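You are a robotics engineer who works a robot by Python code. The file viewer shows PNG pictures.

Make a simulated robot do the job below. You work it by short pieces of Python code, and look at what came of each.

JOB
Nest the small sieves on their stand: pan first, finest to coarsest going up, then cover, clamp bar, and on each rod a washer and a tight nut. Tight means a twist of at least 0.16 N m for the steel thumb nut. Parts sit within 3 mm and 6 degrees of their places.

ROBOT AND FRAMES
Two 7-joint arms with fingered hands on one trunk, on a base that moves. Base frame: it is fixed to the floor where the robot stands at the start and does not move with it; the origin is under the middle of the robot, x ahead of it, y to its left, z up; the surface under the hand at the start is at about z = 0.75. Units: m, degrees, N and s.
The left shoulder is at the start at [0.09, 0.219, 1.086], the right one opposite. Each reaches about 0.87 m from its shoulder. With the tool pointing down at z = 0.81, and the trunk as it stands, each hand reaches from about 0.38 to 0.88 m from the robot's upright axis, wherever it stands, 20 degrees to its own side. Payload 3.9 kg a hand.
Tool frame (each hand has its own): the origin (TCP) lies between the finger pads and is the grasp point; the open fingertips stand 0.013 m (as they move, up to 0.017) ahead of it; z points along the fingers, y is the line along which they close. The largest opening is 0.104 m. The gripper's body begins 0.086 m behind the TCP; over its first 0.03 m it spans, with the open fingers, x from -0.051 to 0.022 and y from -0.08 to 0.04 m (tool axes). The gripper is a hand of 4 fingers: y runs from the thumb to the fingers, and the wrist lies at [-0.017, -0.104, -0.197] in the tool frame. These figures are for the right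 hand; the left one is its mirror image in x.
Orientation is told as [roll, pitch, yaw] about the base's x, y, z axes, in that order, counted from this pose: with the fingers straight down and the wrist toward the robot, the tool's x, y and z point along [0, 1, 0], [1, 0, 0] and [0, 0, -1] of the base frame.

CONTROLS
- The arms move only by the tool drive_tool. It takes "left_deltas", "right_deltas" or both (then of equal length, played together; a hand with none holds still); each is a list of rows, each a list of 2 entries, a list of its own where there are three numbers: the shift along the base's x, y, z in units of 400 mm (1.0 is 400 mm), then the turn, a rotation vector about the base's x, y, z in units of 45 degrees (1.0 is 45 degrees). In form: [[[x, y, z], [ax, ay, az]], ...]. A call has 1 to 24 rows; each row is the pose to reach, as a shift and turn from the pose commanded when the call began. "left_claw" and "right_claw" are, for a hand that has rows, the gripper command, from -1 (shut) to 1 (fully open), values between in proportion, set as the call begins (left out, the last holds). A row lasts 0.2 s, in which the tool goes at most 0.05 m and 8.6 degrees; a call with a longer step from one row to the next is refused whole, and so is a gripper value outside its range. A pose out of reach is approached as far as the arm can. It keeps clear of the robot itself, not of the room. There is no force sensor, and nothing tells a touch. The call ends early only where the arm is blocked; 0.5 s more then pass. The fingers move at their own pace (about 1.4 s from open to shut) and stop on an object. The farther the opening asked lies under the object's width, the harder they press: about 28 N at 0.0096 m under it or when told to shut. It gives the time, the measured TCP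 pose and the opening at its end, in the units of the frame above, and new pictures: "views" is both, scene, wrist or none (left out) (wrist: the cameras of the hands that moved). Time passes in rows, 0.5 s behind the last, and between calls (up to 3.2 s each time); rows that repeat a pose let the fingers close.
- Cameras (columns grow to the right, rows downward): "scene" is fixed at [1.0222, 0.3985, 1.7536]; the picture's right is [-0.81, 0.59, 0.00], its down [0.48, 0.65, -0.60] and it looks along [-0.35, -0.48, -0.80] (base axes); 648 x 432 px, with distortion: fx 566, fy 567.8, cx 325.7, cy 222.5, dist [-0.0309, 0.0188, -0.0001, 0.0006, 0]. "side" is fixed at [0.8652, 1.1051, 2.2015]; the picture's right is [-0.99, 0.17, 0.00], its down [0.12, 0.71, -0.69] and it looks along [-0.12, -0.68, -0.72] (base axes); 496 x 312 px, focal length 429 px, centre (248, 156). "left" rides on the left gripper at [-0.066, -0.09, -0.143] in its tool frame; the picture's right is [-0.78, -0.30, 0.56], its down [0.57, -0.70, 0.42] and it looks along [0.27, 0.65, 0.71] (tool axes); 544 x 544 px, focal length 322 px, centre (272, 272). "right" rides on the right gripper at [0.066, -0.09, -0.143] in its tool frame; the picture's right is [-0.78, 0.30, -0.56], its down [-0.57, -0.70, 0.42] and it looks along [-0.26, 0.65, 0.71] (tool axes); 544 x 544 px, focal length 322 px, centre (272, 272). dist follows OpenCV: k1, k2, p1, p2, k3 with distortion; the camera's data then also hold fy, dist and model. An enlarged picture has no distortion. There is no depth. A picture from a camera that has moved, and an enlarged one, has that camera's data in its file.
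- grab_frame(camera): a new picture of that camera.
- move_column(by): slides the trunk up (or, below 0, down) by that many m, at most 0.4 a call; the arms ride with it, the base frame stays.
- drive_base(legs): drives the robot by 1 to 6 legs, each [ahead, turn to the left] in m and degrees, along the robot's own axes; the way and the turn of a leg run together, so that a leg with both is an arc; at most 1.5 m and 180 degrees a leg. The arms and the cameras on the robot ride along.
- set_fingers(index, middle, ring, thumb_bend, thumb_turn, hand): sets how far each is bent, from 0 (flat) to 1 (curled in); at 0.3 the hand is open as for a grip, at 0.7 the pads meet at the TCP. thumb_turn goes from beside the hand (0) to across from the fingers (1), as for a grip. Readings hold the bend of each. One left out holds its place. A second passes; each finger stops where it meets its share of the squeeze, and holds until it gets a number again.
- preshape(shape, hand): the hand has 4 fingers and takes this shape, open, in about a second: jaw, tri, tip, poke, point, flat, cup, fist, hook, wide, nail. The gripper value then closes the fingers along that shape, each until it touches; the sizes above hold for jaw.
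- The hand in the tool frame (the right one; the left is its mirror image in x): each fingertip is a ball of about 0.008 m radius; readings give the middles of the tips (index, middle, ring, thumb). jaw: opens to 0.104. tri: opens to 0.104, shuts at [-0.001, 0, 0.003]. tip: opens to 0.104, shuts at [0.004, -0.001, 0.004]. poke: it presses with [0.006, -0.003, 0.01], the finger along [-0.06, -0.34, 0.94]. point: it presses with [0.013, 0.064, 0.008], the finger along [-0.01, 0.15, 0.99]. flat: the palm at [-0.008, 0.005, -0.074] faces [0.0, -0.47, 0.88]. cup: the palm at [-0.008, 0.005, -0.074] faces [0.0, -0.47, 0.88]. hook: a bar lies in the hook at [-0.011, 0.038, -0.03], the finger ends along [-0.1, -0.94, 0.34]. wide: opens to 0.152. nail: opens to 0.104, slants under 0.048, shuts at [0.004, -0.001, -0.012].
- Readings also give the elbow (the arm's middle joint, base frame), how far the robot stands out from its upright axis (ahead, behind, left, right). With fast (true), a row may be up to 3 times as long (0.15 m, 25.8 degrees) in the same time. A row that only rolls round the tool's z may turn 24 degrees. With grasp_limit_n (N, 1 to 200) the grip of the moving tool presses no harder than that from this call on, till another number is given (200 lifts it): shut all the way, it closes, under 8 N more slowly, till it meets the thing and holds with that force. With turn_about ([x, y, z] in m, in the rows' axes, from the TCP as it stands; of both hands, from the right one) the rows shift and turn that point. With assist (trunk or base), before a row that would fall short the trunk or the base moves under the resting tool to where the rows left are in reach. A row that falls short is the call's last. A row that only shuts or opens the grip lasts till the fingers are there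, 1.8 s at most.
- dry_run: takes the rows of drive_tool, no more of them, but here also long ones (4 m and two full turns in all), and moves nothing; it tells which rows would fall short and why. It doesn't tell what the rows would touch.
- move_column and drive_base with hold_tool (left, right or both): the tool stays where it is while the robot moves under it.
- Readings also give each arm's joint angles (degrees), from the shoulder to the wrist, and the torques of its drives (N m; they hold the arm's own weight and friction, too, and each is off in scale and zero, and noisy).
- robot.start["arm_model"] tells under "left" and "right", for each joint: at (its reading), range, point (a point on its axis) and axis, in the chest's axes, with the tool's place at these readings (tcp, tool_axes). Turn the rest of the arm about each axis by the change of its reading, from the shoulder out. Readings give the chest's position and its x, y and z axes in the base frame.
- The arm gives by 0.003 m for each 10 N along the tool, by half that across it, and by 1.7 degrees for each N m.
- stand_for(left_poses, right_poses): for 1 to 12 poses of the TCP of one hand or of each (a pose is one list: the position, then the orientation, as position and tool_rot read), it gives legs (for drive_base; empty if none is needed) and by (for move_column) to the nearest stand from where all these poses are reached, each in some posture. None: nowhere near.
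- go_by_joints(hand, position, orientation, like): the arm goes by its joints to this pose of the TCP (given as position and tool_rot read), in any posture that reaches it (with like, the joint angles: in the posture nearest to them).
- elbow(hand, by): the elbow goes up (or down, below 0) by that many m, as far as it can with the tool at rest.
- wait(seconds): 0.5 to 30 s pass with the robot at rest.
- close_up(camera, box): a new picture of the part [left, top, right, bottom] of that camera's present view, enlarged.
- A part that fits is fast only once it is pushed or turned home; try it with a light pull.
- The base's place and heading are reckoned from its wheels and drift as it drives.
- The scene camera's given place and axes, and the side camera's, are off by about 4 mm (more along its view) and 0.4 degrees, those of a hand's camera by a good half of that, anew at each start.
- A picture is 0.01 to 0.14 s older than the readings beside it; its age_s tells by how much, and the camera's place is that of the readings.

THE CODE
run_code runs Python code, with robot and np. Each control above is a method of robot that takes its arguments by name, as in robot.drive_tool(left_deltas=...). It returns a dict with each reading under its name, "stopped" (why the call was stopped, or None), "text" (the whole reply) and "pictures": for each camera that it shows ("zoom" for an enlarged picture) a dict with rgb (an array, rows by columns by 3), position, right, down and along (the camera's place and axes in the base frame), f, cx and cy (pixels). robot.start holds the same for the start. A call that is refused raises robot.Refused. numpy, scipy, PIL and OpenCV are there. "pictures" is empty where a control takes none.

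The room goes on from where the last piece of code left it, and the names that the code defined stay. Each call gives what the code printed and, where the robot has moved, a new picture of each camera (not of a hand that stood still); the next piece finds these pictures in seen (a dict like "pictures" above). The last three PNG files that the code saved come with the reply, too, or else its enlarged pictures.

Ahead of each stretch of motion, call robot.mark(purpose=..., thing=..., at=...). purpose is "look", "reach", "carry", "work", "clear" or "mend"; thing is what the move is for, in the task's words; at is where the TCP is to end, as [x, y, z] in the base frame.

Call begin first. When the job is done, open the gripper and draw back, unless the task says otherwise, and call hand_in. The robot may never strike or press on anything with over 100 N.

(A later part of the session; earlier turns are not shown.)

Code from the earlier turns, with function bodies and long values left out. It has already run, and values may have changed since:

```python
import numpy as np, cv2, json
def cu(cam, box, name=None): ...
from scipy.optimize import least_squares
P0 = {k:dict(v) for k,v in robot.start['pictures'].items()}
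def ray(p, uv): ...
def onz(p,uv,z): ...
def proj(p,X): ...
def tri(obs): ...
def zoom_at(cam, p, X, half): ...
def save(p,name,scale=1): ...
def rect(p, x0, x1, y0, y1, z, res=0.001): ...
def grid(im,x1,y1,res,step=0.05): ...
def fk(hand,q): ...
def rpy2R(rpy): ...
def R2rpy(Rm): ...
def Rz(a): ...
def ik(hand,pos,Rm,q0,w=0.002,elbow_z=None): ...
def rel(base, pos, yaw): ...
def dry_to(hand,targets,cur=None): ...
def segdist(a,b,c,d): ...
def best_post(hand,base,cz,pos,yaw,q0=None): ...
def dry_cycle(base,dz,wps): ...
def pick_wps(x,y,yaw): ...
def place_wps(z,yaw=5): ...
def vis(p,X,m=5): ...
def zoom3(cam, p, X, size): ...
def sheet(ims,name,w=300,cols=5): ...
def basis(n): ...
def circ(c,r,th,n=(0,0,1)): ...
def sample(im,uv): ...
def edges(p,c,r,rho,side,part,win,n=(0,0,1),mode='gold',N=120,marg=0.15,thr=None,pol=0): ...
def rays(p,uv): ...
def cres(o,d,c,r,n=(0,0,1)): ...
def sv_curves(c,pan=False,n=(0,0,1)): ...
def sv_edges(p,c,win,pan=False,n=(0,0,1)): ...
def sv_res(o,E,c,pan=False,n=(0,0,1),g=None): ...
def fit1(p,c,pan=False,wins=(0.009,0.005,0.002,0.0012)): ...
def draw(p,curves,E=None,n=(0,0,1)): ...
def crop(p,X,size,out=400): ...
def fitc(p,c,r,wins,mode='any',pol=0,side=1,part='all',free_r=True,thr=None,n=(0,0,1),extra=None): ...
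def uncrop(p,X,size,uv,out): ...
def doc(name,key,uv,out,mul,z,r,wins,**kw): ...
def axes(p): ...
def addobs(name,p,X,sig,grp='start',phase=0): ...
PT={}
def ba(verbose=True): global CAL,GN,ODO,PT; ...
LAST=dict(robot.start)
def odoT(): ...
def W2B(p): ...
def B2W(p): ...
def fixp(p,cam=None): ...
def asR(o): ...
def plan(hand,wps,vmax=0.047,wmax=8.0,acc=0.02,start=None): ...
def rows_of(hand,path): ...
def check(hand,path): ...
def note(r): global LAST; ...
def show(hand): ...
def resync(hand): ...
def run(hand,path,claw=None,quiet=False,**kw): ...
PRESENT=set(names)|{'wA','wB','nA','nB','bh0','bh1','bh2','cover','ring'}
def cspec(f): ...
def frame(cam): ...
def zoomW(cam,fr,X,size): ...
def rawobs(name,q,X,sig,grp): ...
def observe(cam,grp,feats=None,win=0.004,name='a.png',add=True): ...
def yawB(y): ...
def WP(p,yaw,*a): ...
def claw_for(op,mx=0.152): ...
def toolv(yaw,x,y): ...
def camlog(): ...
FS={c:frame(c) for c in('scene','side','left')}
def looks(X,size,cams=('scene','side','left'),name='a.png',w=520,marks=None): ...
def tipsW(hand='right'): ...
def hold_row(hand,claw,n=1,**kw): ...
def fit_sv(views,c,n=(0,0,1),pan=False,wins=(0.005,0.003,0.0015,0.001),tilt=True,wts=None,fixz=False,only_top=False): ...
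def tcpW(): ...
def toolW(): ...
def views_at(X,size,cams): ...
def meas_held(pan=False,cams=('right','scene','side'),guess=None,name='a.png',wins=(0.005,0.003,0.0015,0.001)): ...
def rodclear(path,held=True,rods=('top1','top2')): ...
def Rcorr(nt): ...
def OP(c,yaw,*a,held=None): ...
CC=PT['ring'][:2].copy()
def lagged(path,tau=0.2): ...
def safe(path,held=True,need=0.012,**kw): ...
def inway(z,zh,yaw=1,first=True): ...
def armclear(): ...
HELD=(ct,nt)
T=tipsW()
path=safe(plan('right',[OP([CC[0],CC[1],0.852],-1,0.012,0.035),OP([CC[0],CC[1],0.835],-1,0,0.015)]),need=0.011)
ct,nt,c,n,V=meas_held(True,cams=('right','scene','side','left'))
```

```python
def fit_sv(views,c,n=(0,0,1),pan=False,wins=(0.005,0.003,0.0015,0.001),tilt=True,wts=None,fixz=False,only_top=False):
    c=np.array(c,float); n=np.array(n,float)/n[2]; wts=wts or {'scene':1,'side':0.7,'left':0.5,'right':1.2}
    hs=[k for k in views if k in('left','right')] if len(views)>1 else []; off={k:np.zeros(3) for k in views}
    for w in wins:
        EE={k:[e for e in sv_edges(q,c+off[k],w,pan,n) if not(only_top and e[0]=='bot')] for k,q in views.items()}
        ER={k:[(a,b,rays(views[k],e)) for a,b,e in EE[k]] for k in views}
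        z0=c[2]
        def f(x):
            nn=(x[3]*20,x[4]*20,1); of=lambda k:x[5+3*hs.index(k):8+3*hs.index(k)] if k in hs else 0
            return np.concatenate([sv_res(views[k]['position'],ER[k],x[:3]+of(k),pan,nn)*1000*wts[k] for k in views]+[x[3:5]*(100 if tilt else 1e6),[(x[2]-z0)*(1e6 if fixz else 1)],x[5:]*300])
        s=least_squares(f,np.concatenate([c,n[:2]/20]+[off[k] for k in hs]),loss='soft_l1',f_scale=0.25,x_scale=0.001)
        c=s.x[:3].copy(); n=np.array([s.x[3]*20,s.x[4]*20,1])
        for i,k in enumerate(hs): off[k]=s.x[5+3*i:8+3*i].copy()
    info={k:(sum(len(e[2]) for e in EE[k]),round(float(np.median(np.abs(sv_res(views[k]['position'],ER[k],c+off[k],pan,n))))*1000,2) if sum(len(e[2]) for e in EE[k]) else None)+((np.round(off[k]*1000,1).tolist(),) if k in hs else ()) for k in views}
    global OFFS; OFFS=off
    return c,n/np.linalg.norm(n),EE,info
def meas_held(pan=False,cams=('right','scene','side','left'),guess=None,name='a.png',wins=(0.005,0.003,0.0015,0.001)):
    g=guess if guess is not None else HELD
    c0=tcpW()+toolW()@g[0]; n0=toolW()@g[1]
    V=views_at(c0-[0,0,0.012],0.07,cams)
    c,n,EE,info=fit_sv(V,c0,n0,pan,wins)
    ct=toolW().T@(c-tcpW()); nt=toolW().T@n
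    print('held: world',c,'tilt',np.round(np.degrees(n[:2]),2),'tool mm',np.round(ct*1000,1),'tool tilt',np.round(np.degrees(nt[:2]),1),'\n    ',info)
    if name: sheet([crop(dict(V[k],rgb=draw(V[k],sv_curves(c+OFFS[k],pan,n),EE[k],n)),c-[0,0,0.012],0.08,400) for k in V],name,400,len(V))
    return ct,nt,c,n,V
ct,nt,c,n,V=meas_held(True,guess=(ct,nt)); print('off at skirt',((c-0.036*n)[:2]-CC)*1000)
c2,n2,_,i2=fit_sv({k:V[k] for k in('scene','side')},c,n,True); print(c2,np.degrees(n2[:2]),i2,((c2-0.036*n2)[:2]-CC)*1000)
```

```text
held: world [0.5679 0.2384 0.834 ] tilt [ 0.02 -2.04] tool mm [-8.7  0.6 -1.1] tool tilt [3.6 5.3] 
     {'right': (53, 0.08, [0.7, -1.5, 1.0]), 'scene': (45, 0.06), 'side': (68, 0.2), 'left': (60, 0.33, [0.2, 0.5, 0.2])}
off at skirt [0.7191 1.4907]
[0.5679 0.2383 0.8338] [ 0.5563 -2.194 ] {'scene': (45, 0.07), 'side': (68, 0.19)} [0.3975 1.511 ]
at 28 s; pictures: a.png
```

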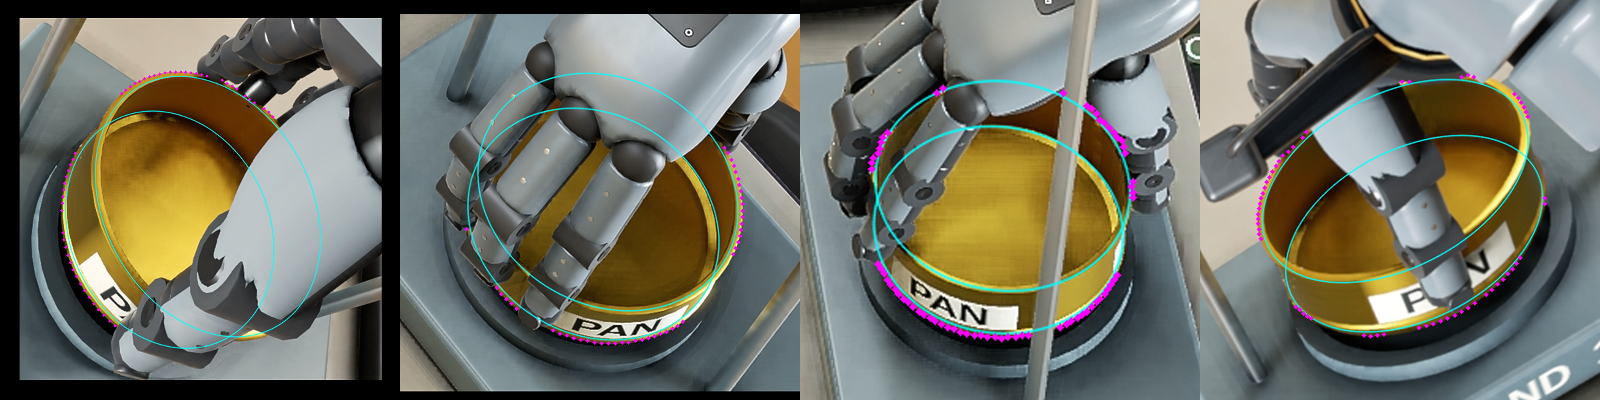

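```python
HELD=(ct,nt)
path=safe(plan('right',[OP([CC[0],CC[1],0.830],-1,0.002,0.005),OP([CC[0],CC[1],0.8203],-1,0,0.005)]),need=0.011)
run('right',path); print(LAST['right_fingertips'],LAST['right_joint torques'])
ct,nt,c,n,V=meas_held(True); print('off at skirt',((c-0.036*n)[:2]-CC)*1000)
```

```text
5 rows; clear (0.0216, 'top2', 0, 15) (0.0216, 'top2', 0, 15) every row is in reach
t 29.1 right [0.5738 0.2394 0.8205] [3.5, -5.5, -1.6] cmd [0.5736 0.2397 0.8197] [ 3.6 -5.3 -1.7] open 0.0934 
  q [51.3, -0.6, -61.4, 55.5, 3.2, -89.6, 107.8] elbow [0.4526, -0.1332, 1.0351] chest [0.1208, -0.2163, 1.2111] stopped None
[[0.0119, 0.0546, 0.0044], [-0.0116, 0.056, 0.0054], [-0.0334, 0.0515, 0.0011], [-0.0006, -0.0577, 0.0012]] [16.79, -2.62, 4.71, 5.33, -1.75, -0.08, 0.02]
held: world [0.5671 0.2378 0.821 ] tilt [0.54 0.18] tool mm [-9.   0.6 -1.9] tool tilt [3.8 5.8] 
     {'right': (56, 0.06, [-0.9, -0.8, -0.2]), 'scene': (46, 0.11), 'side': (49, 0.13), 'left': (65, 0.24, [3.0, -0.0, -2.1])}
off at skirt [-0.4486 -0.4457]
at 29 s; pictures: scene, right, side, a.png
```

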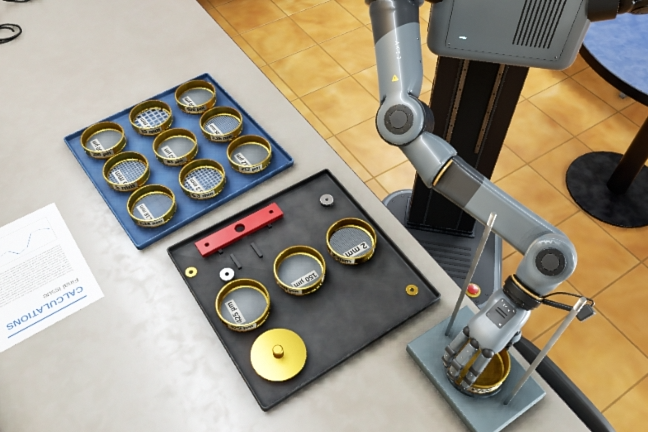

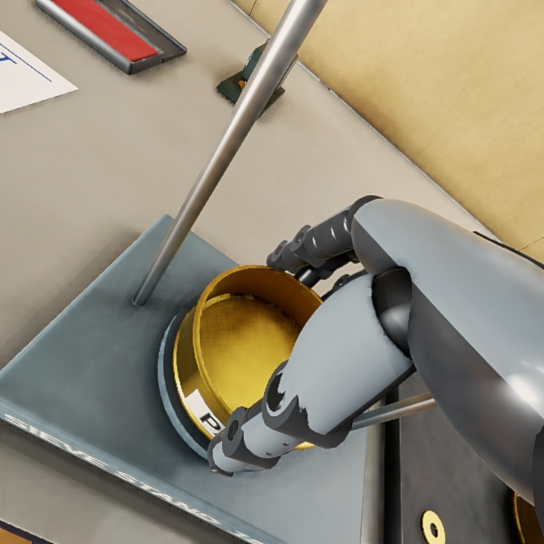

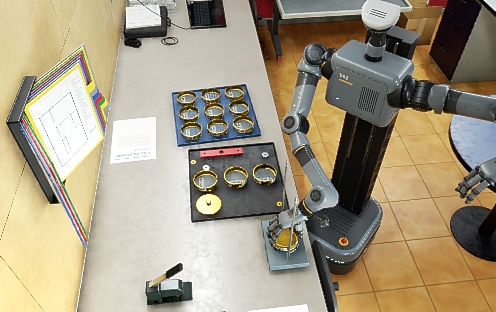

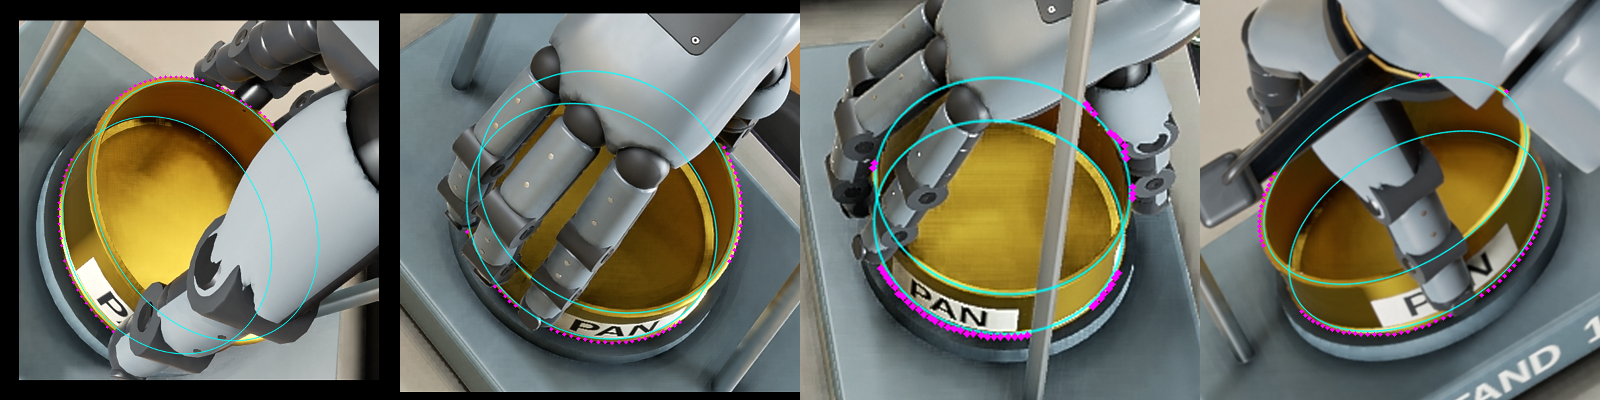

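```python
def outway(z):
    p=tcpW()
    return [WP([p[0],p[1],z],0,0.015,0.03),WP([0.445,0.24,z],8,0.05,0.04),WP([0.44,0.085,z],22,0.06),WP([0.58,0.01,z],25,0.08)]
GX=0.007
def grasp_xy(k,yaw): return PT[k][:2]+toolv(yaw,GX,0)[:2]
robot.mark(purpose='clear',thing='pan',at=[float(v) for v in W2B([0.445,0.24,0.86])])
hold_row('right',claw_for(0.122),quiet=True); print(LAST['right_opening'],LAST['right_fingertips'])
g=grasp_xy('63',-40)
path=safe(plan('right',outway(0.856)+[WP([0.71,-0.26,0.856],0,0.1),WP([g[0],g[1],0.85],-40,0.025),WP([g[0],g[1],0.815],-40,0,0.03)]),held=False)
def run2(path,k,mark2,**kw):
    run('right',path[:k],quiet=True,**kw); robot.mark(**mark2); return run('right',path[k:])
robot.mark(purpose='reach',thing='63 µm sieve',at=[float(v) for v in W2B([g[0],g[1],0.772])])
run('right',path)
def meas_top(z,pan=False,cams=('scene','side','left'),name='a.png'):
    c0=np.r_[CC,z]; V=views_at(c0-[0,0,0.012],0.07,cams)
    c,n,EE,info=fit_sv(V,c0,(0,0,1),pan,(0.003,0.002,0.001),only_top=not pan)
    print('top of stack',c,'off',np.round((c-c0)*1000,1),'tilt',np.round(np.degrees(n[:2]),2),info)
    if name: sheet([crop(dict(V[k],rgb=draw(V[k],sv_curves(c+OFFS[k],pan,n)[:1],[],n)),c-[0,0,0.012],0.08,500) for k in V],name,500,len(V))
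    return c,n
TOP,n=meas_top(0.821,True)
observe('right','h63',win=0.003,name='b.png'); ba(); camlog();
```

```text
0.1223 [[0.0136, 0.0676, -0.0035], [-0.0117, 0.0699, -0.0007], [-0.0362, 0.0682, -0.005], [-0.0006, -0.0692, -0.0051]]
26 rows; clear (0.0258, 'top1', 0, 8) (0.0139, 'top1', 6, 3) every row is in reach
t 37.2 right [ 0.7443 -0.5888  0.8159] [-0.3, 0.0, -40.5] cmd [ 0.7445 -0.5883  0.815 ] [  0.    0.  -40.5] open 0.1226 
  q [-47.7, 46.8, 24.0, 107.0, 19.6, -62.5, 79.3] elbow [0.3229, -0.6056, 1.0838] chest [0.1209, -0.2152, 1.2099] stopped None
top of stack [0.5669 0.2383 0.8198] off [-0.2  0.2 -1.2] tilt [-0.63 -0.46] {'scene': (110, 0.18), 'side': (94, 0.11), 'left': (113, 0.21, [4.4, -0.9, -3.7])}
  300    [-2.4  1.8] [37, 10, 15] 0.19
  5      [-2.4  1.7] [69, 41, 33] 0.15
  63     [-2.8  1.5] [37, 37, 27] 0.07
cost 42.1 n 111 rms 0.23 mm worst [('base1', 'scene', 'start', np.float64(1.03)), ('base2', 'left', 'start', np.float64(0.85)), ('base1', 'side', 'start', np.float64(0.84)), ('base2', 'side', 'start', np.float64(0.79)), ('base1', 'left', 'start', np.float64(0.79))]
scene [0.406  1.1495 3.4169] [-0.017   0.1634  0.1225] sd [1.3 1.2 1.5]
side [0.3049 2.4453 1.8866] [-0.0393  0.1516 -0.025 ] sd [1.6 1.4 2.2]
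right [-0.2419 -0.7508  3.0469] [ 0.0315  0.0023 -0.119 ] sd [1.  0.9 1.3]
left [-1.8265 -0.3664 -0.2544] [ 0.2207 -0.2759  0.1211] sd [1.  0.9 1.3]
odo 1 [-3.7261  1.272 ] 0.5408427826514933
cam in commanded tool [  66.9604  -90.9615 -144.3   ] rot [-0.0506 -0.2489 -0.0856] read-cmd [-0.5146  0.1567 -0.9   ]
at 37 s; pictures: scene, right, side, a.png, b.png
```

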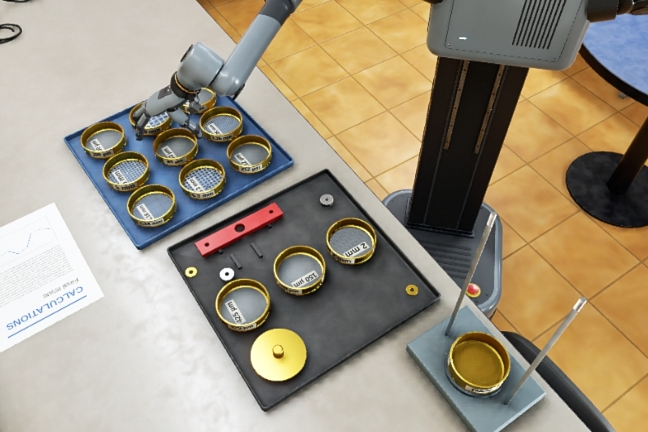

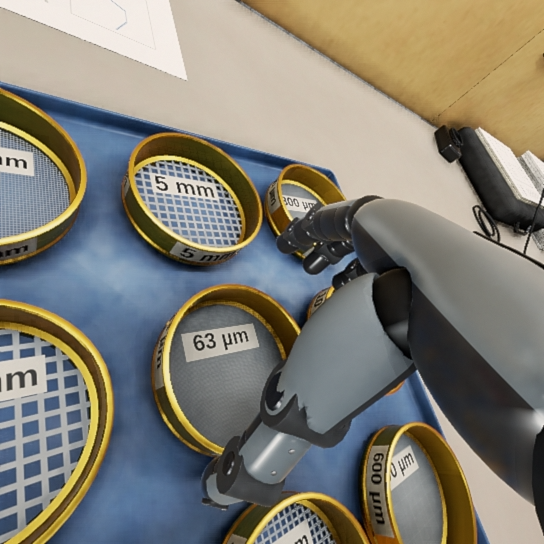

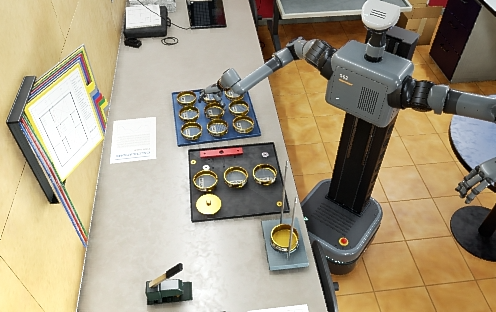

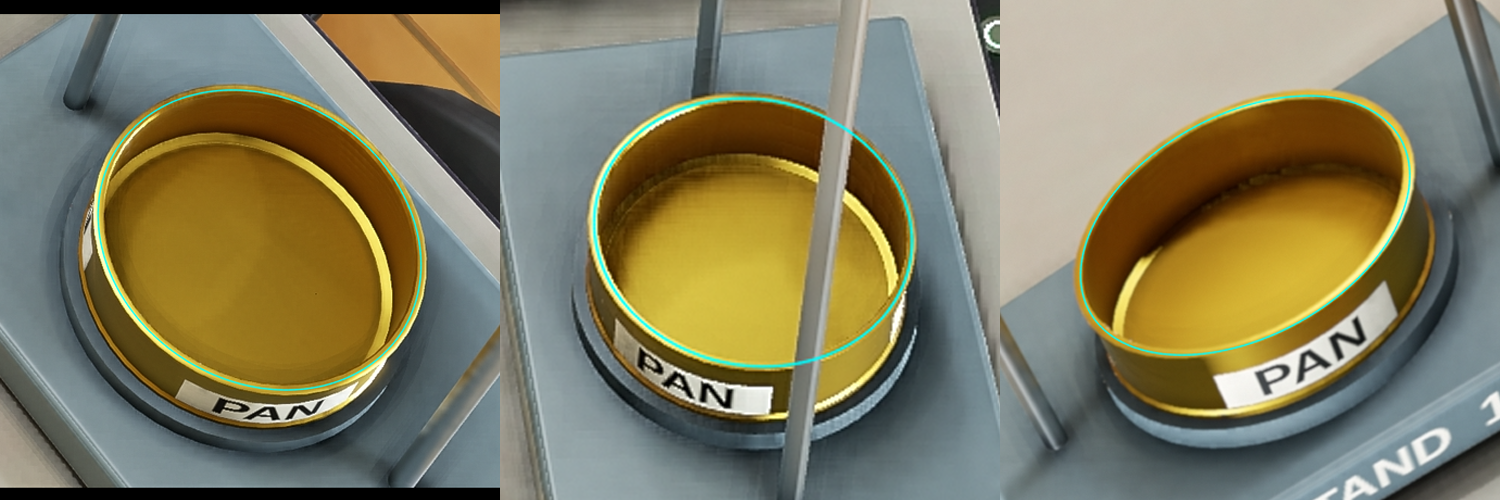

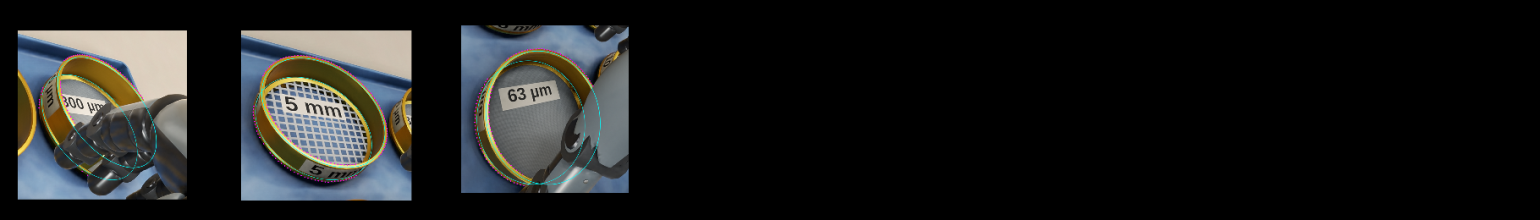

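```python
CC=PT['ring'][:2].copy()
print(PT['63'],PT['ring'],W2B(PT['63']))
GZ=0.011
g=np.r_[grasp_xy('63',-40),PT['63'][2]-GZ]
run('right',plan('right',[WP(g+[0,0,0.03],-40,0.01,0.02),WP(g,-40,0,0.015)]),quiet=True)
r=hold_row('right',-1,n=4); print(r['right_fingertips'],r['right_bend'])
HELD=(np.array([-GX,0,-GZ]),np.array([0,0,-1.]))
ct,nt,c,n,V=meas_held(cams=('right','scene','side'),name='b.png')
robot.mark(purpose='carry',thing='63 µm sieve',at=[float(v) for v in W2B([CC[0],CC[1],0.836])])
r=run('right',plan('right',[WP(g+[0,0,0.055],-40,0,0.025)])); print(r['right_fingertips'])
PRESENT.discard('63')
ct,nt,c,n,V=meas_held(cams=('right','scene','side'),guess=(ct,nt),wins=(0.007,0.004,0.002,0.001))
```

```text
[ 0.7407 -0.5831  0.7836] [0.5676 0.2386 0.79  ] [ 0.7389 -0.5914  0.7836]
t 40.5 right [ 0.7436 -0.5852  0.7775] [-0.1, 0.1, -40.5] cmd [ 0.7435 -0.586   0.7726] [  0.    0.  -40.5] open 0.1185 
  q [-44.1, 44.5, 19.4, 102.0, 15.2, -59.0, 80.5] elbow [0.3222, -0.5917, 1.0644] chest [0.1196, -0.2152, 1.2094] stopped None
[[0.0125, 0.0567, 0.0032], [-0.011, 0.0586, 0.0043], [-0.0335, 0.0543, 0.0005], [0.0013, -0.0611, -0.0022]] [0.33, 0.3, 0.34, 0.0, 0.97]
held: world [ 0.7397 -0.5882  0.7821] tilt [-0.06 -0.34] tool mm [-11.6   2.4  -9.5] tool tilt [-0.3  0.2] 
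     {'right': (84, 0.1, [-0.4, -0.3, 0.9]), 'scene': (64, 0.09), 'side': (94, 0.37)}
t 41.8 right [ 0.7434 -0.5852  0.8291] [-0.2, -0.1, -40.6] cmd [ 0.7435 -0.586   0.8276] [  0.    0.  -40.5] open 0.0734 
  q [-48.2, 46.4, 25.4, 109.0, 20.1, -64.3, 78.6] elbow [0.3187, -0.6047, 1.085] chest [0.121, -0.2161, 1.2125] stopped None
[[0.0105, 0.0443, 0.0044], [-0.0109, 0.0393, 0.004], [-0.034, 0.0465, 0.0001], [-0.0001, -0.0408, 0.0042]]
held: world [ 0.7411 -0.5673  0.8534] tilt [11.81  7.4 ] tool mm [  5.3  -9.9 -25.8] tool tilt [13.3  4.3] 
     {'right': (9, 0.3, [-3.3, -7.1, 2.1]), 'scene': (11, 0.24), 'side': (7, 0.93)}
at 43 s; pictures: scene, right, side, b.png, a.png
```

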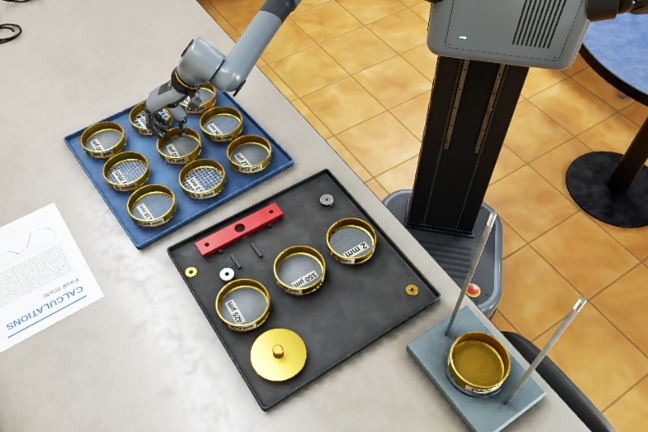

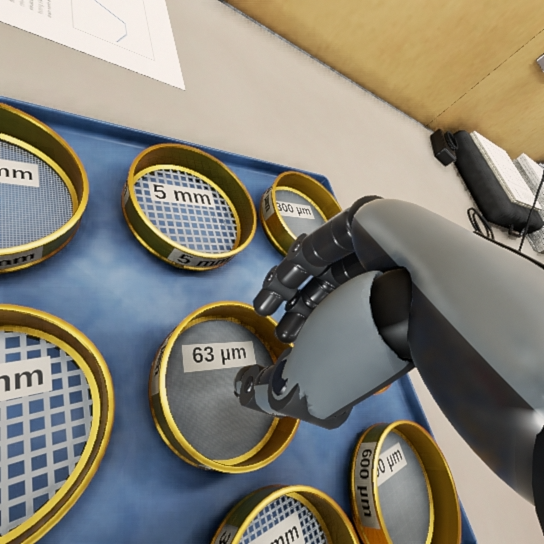

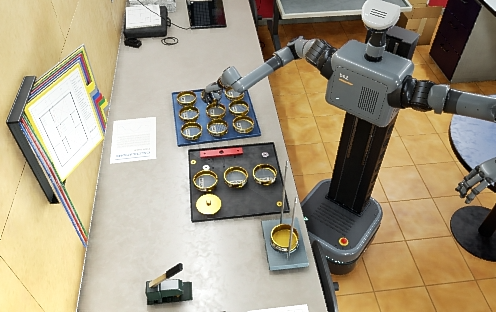

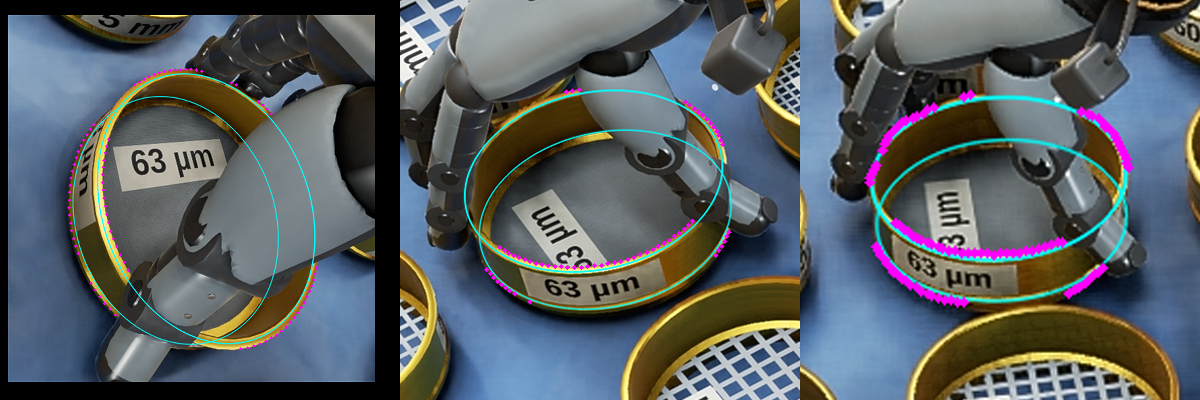

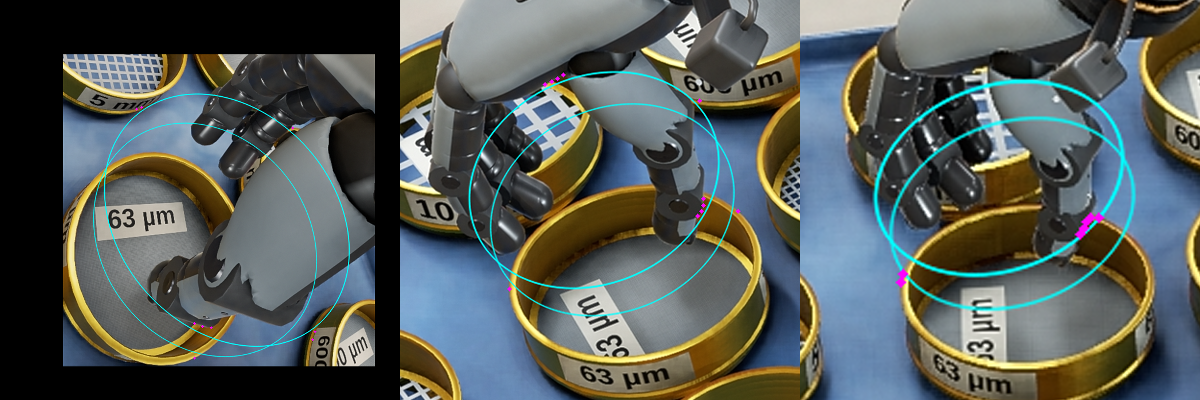

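```python
z=cu('left',[215,320,375,500]); z['cam']='left'; save(z,'a.png',1.5); zl=z
lt=np.array(LAST['left_position']); print(lt,LAST['left_tool_rot'])
q=zoomW('side',FS['side'],B2W(lt)+[0,0,0.02],0.09); save(q,'b.png',2)
def rect_tool(q,tcp,Rt,x,y0,y1,z0,z1,res=0.0002):
    ys=np.arange(y0,y1,res); zs=np.arange(z0,z1,res); YY,ZZ=np.meshgrid(ys,zs)
    X=tcp+np.stack([np.full(YY.size,x),YY.ravel(),ZZ.ravel()],1)@Rt.T
    uv=proj(q,X).astype(np.float32)
    im=cv2.remap(q['rgb'],uv[:,0].reshape(YY.shape),uv[:,1].reshape(YY.shape),cv2.INTER_CUBIC)
    for y in np.arange(np.ceil(y0*100),y1*100): u=int((y/100-y0)/res); cv2.line(im,(u,0),(u,im.shape[0]),(0,255,255),1); cv2.putText(im,'%d'%(y*10),(u+2,12),0,0.4,(255,0,0),1)
    for zz in np.arange(np.ceil(z0*100),z1*100): v=int((zz/100-z0)/res); cv2.line(im,(0,v),(im.shape[1],v),(0,255,255),1); cv2.putText(im,'%d'%(zz*10),(2,v-2),0,0.4,(255,0,0),1)
    return im
Rt=rpy2R([0,0,0]); p=P0['right']; tcp0=p['position']-Rt@np.array([0.067,-0.091,-0.1443])
ims=[rect_tool(fixp(dict(p,cam='right')) if False else p,tcp0,Rt,0.009,-0.09,-0.01,-0.07,0.02,0.00015)]
save(np.hstack(ims),'c.png')
```

```text
[0.0727 0.4392 1.2394] [0.1, -0.1, 3.6]
at 44 s; pictures: a.png, b.png, c.png
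```

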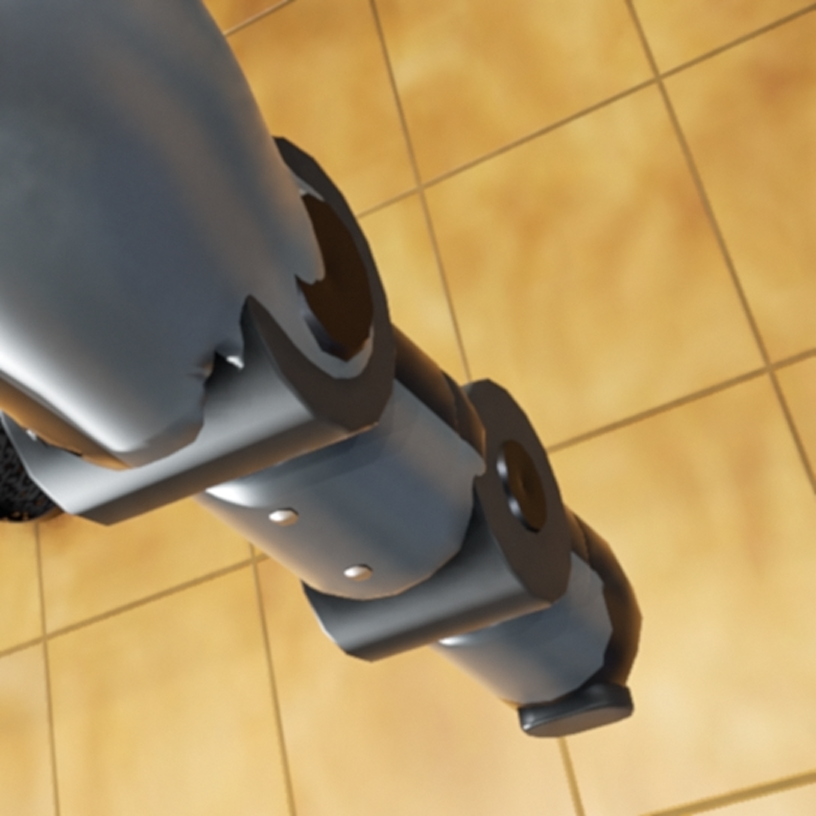

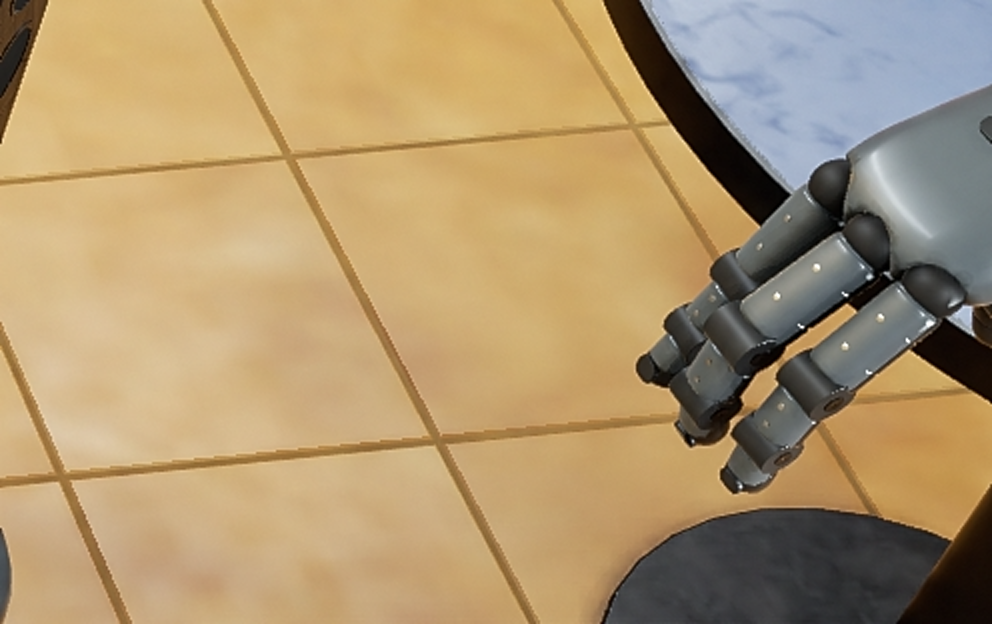

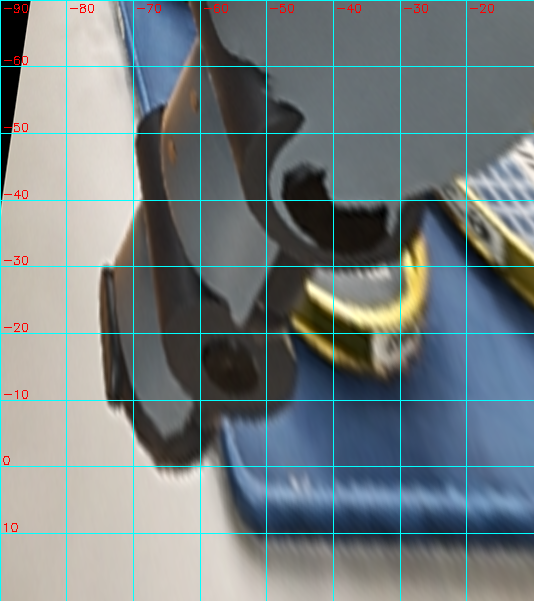

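```python
robot.mark(purpose='mend',thing='63 µm sieve',at=[float(v) for v in W2B(g)])
OPEN=dict(index=0.19,middle=0.19,ring=0.23,thumb_bend=0.29)
r=note(robot.set_fingers(hand='right',**OPEN)); print(r['right_fingertips'],r['right_bend'],r['right_opening'],r['clock'])
def remeasure(k,win=0.007):
    V=views_at(PT[k]-[0,0,0.01],0.07,('scene','side'))
    c,n,EE,info=fit_sv(V,PT[k],(0,0,1),False,(win,0.004,0.002,0.001),tilt=False,fixz=True); print(k,c,np.round((c-PT[k])*1000,1),info); return c
P63=remeasure('63')
for k in ('5','6.3','10','3.35'): remeasure(k,0.003)
q=zoomW('scene',FS['scene'],tcpW()+[0,0,0.02],0.11)
save(rect_tool(q,tcpW(),toolW(),0.012,-0.095,0.11,-0.08,0.03,0.00016),'a.png')
q=zoomW('right',frame('right'),tcpW()+toolW()@[0.01,0.07,-0.02],0.05)
save(rect_tool(q,tcpW(),toolW(),0.023,0.03,0.11,-0.08,0.02,0.00016),'b.png')
```

```text
[[0.0093, 0.0414, 0.007], [-0.0109, 0.0384, 0.0112], [-0.0323, 0.0428, 0.0042], [-0.0085, -0.0599, 0.0004]] [0.42, 0.42, 0.41, 0.34, 1.0] 0.0885 45.4
63 [ 0.7311 -0.5815  0.7836] [-9.6  1.6 -0. ] {'scene': (103, 0.26), 'side': (100, 0.27)}
5 [ 0.8688 -0.5809  0.7836] [-0. -0. -0.] {'scene': (100, 0.23), 'side': (111, 0.2)}
6.3 [ 0.7388 -0.4552  0.7836] [ 0.1 -0.  -0. ] {'scene': (100, 0.26), 'side': (118, 0.24)}
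10 [ 0.7424 -0.7113  0.7836] [-0.4 -0.3 -0. ] {'scene': (72, 0.22), 'side': (37, 0.19)}
3.35 [ 0.6127 -0.5854  0.7836] [-0.  -0.2 -0. ] {'scene': (111, 0.24), 'side': (111, 0.23)}
at 45 s; pictures: scene, right, side, a.png, b.png
```

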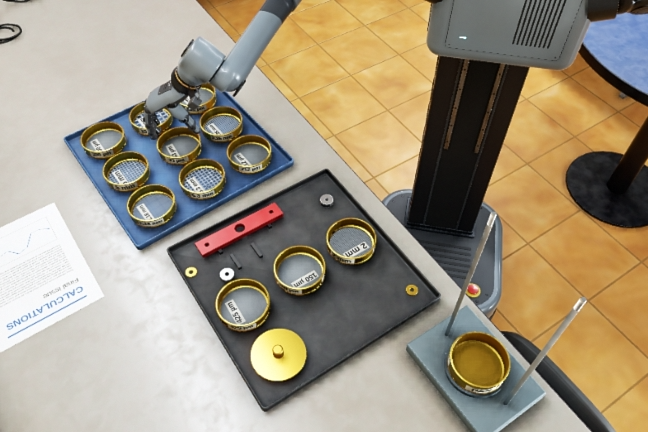

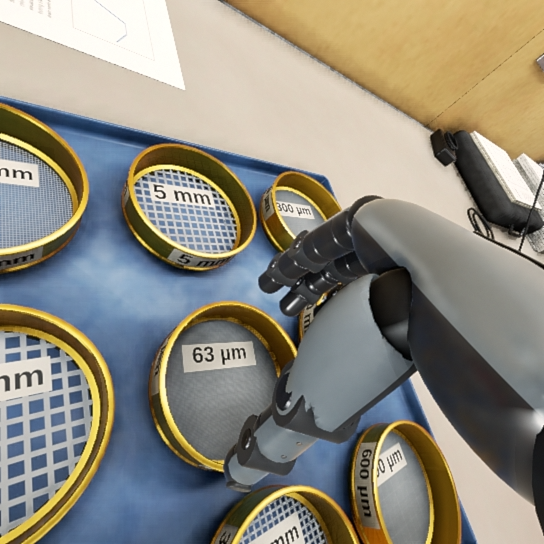

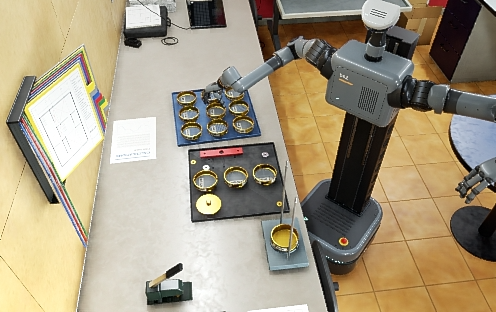

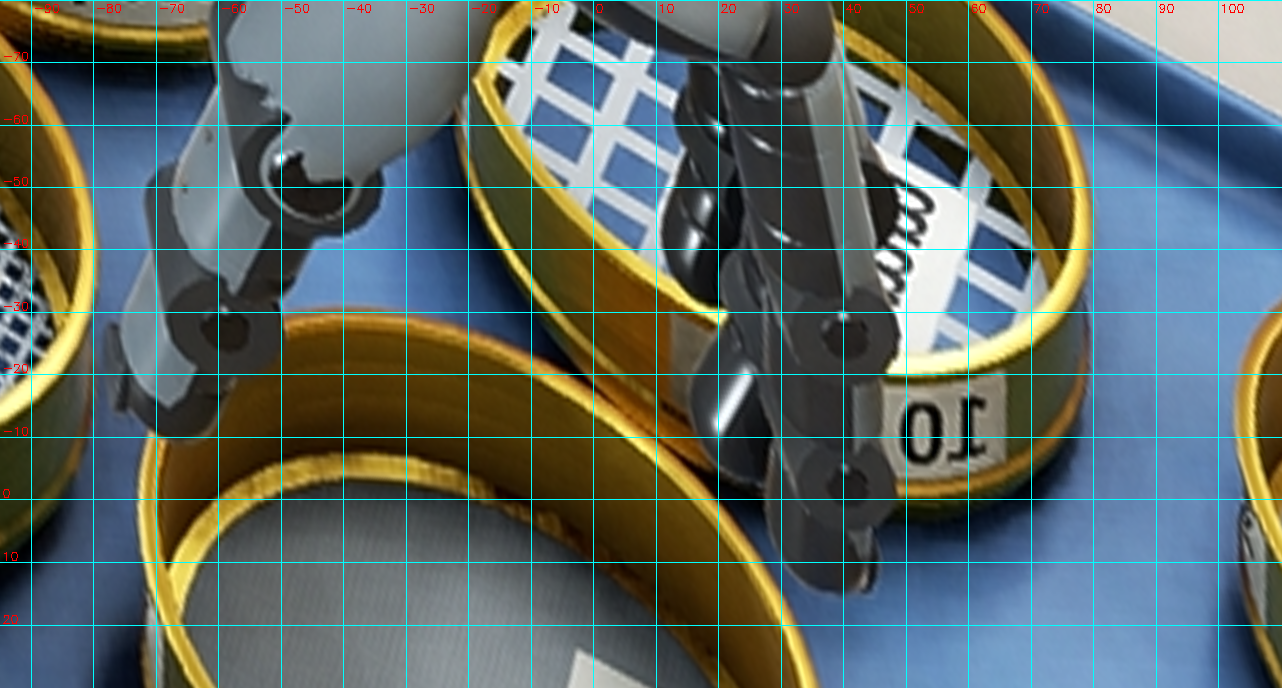

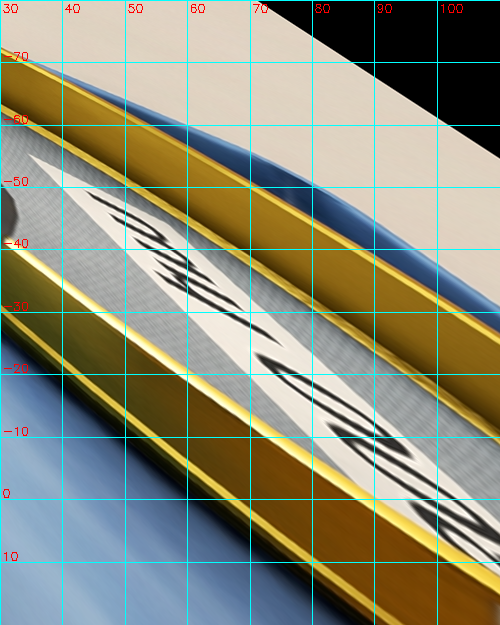

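```python
OPEN['thumb_turn']=0.97
r=note(robot.set_fingers(hand='right',**OPEN)); print(r['right_fingertips'],r['right_bend'],r['right_opening'],r['clock'])
def profile(name='a.png'):
    q=zoomW('scene',FS['scene'],tcpW()+[0,0,0.02],0.11)
    a=rect_tool(q,tcpW(),toolW(),0.0105,-0.095,0.0,-0.08,0.03,0.00016); b=rect_tool(q,tcpW(),toolW(),0.022,0.02,0.11,-0.08,0.03,0.00016)
    save(np.hstack([a,b]),name)
profile()
```

```text
[[0.0141, 0.0717, -0.0038], [-0.0109, 0.0753, 0.0019], [-0.0361, 0.0694, -0.0031], [0.0043, -0.0629, -0.0003]] [0.21, 0.21, 0.23, 0.2, 0.94] 0.1207 46.7
at 47 s; pictures: scene, right, side, a.png
```

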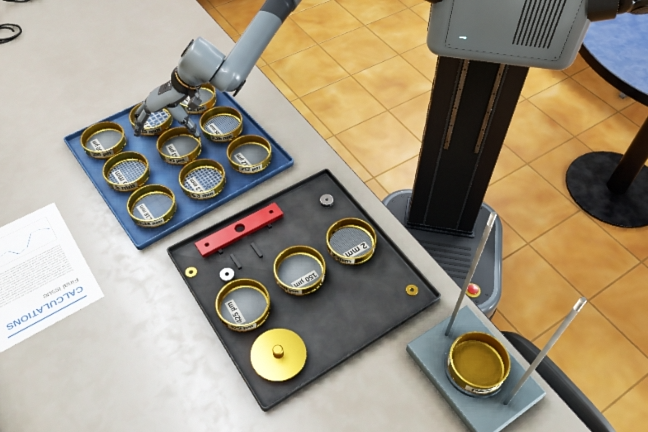

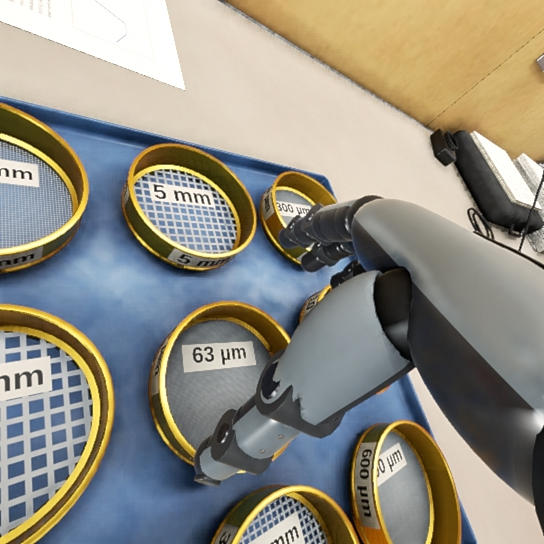

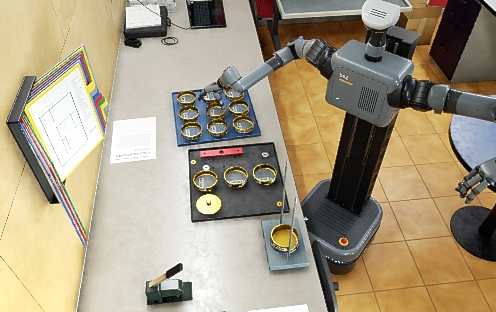

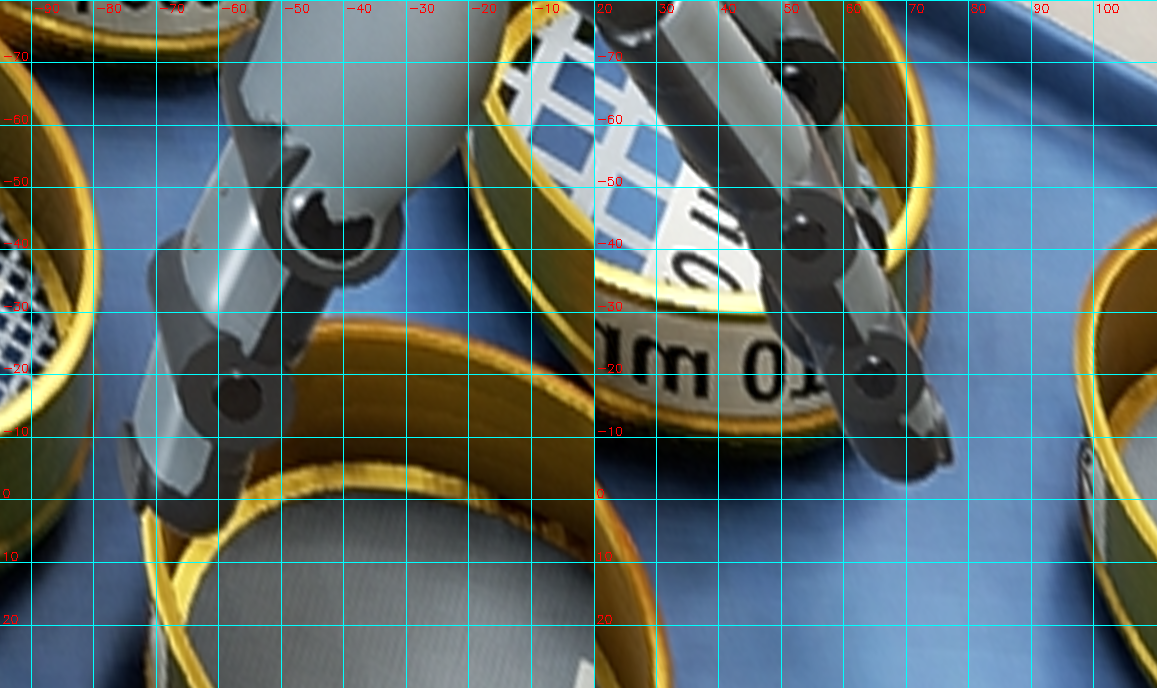

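```python
PT63=PT['63'].copy()
CT0=np.array([-0.003,0.006,-0.0115])
def grasp_tcp(c,yaw): return np.array(c)-rpy2R([0,0,yaw])@CT0
g=grasp_tcp(P63,-33)
run('right',plan('right',[WP(g+[0,0,0.03],-33,0.01,0.02),WP(g,-33,0,0.012)]))
CLOSE=dict(index=0.55,middle=0.55,ring=0.55,thumb_bend=0.55,thumb_turn=0.98)
r=note(robot.set_fingers(hand='right',**CLOSE)); print(r['right_fingertips'],r['right_bend'],r['right_opening'],r['right_position'],r['clock'])
ct,nt,c,n,V=meas_held(cams=('right','scene','side'),guess=(CT0,np.array([0,0,-1.])),name='b.png')
profile()
```

```text
t 48.2 right [ 0.7252 -0.5851  0.7727] [-0.2, 0.0, -33.4] cmd [ 0.726  -0.5838  0.7721] [  0.    0.  -33.5] open 0.1219 
  q [-48.4, 42.7, 19.6, 104.5, 14.5, -52.8, 75.7] elbow [0.3004, -0.5974, 1.0747] chest [0.1211, -0.2161, 1.212] stopped None
[[0.0128, 0.0618, 0.0023], [-0.0109, 0.0552, 0.0061], [-0.0345, 0.0474, 0.0033], [0.0052, -0.0615, 0.0003]] [0.28, 0.33, 0.39, 0.36, 0.95] 0.107 [0.7258, -0.584, 0.7728] 49.4
held: world [ 0.7234 -0.5802  0.7827] tilt [ 0.03 -0.49] tool mm [ -6.1  -1.2 -10.6] tool tilt [-0.4  0.3] 
     {'right': (78, 0.13, [0.8, 0.1, -0.0]), 'scene': (77, 0.13), 'side': (81, 0.41)}
at 49 s; pictures: scene, right, side, b.png, a.png
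```

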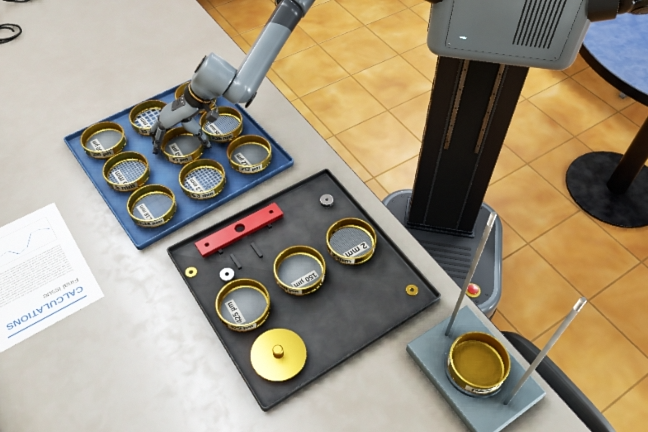

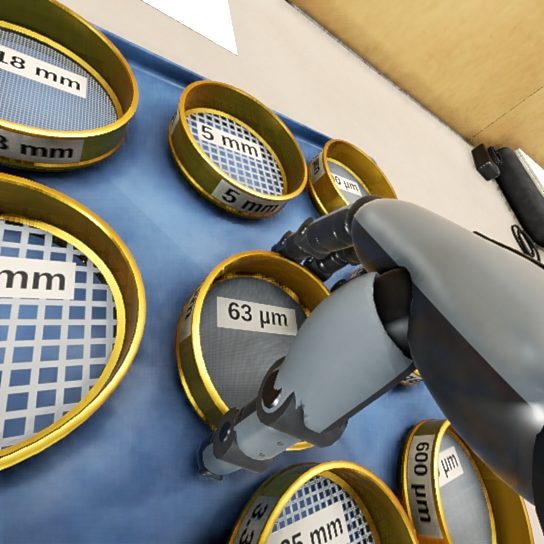

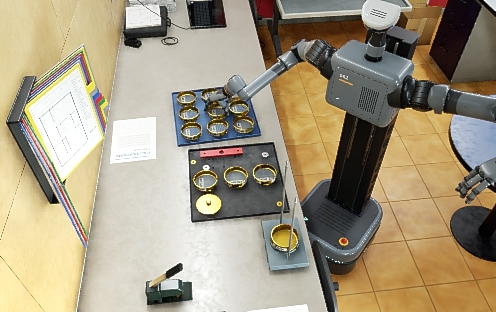

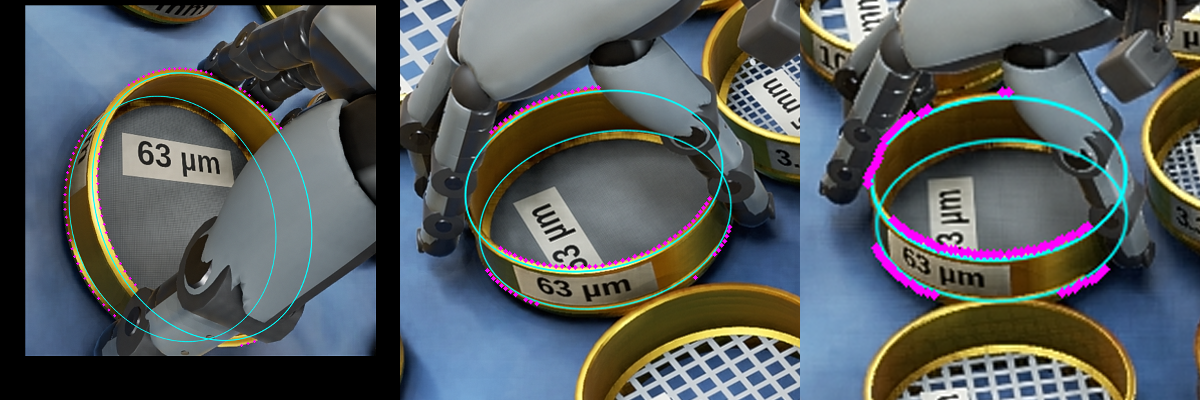

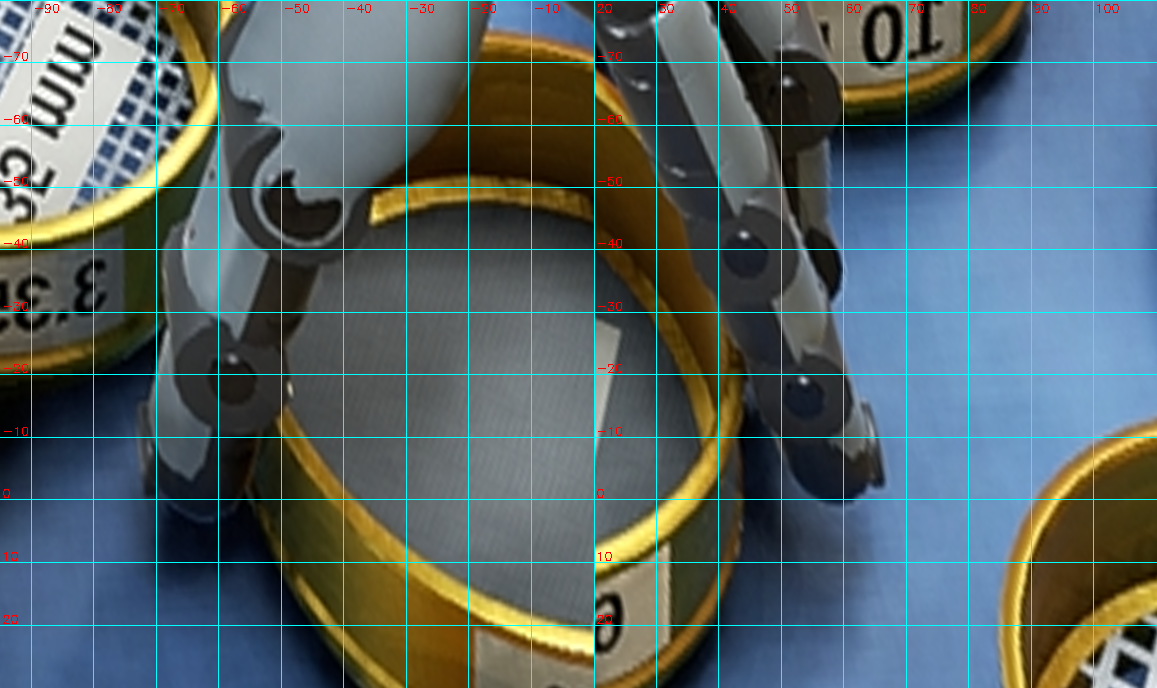

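```python
robot.mark(purpose='carry',thing='63 µm sieve',at=[float(v) for v in W2B([CC[0],CC[1],0.836])])
r=run('right',plan('right',[WP(g+[0,0,0.055],-33,0,0.02)])); print(r['right_fingertips'],r['right_bend'])
ct,nt,c,n,V=meas_held(cams=('right','scene','side'),guess=(ct,nt),wins=(0.007,0.004,0.002,0.001))
```

```text
t 50.6 right [ 0.7236 -0.5851  0.8286] [-0.1, 0.0, -33.5] cmd [ 0.726  -0.5838  0.8271] [  0.    0.  -33.5] open 0.1048 
  q [-53.2, 44.0, 26.6, 112.5, 20.4, -58.2, 73.0] elbow [0.2917, -0.6097, 1.0994] chest [0.1213, -0.2162, 1.2129] stopped None
[[0.012, 0.059, 0.0016], [-0.0109, 0.0555, 0.006], [-0.0335, 0.0494, 0.003], [-0.0011, -0.0594, 0.0013]] [0.32, 0.32, 0.38, 0.36, 0.99]
held: world [ 0.7224 -0.5811  0.8357] tilt [ 1.03 -0.71] tool mm [-7.5 -1.5 -8.6] tool tilt [-0.   1.3] 
     {'right': (76, 0.06, [1.2, -1.8, 2.7]), 'scene': (80, 0.08), 'side': (92, 0.25)}
at 51 s; pictures: scene, right, side, a.png
```

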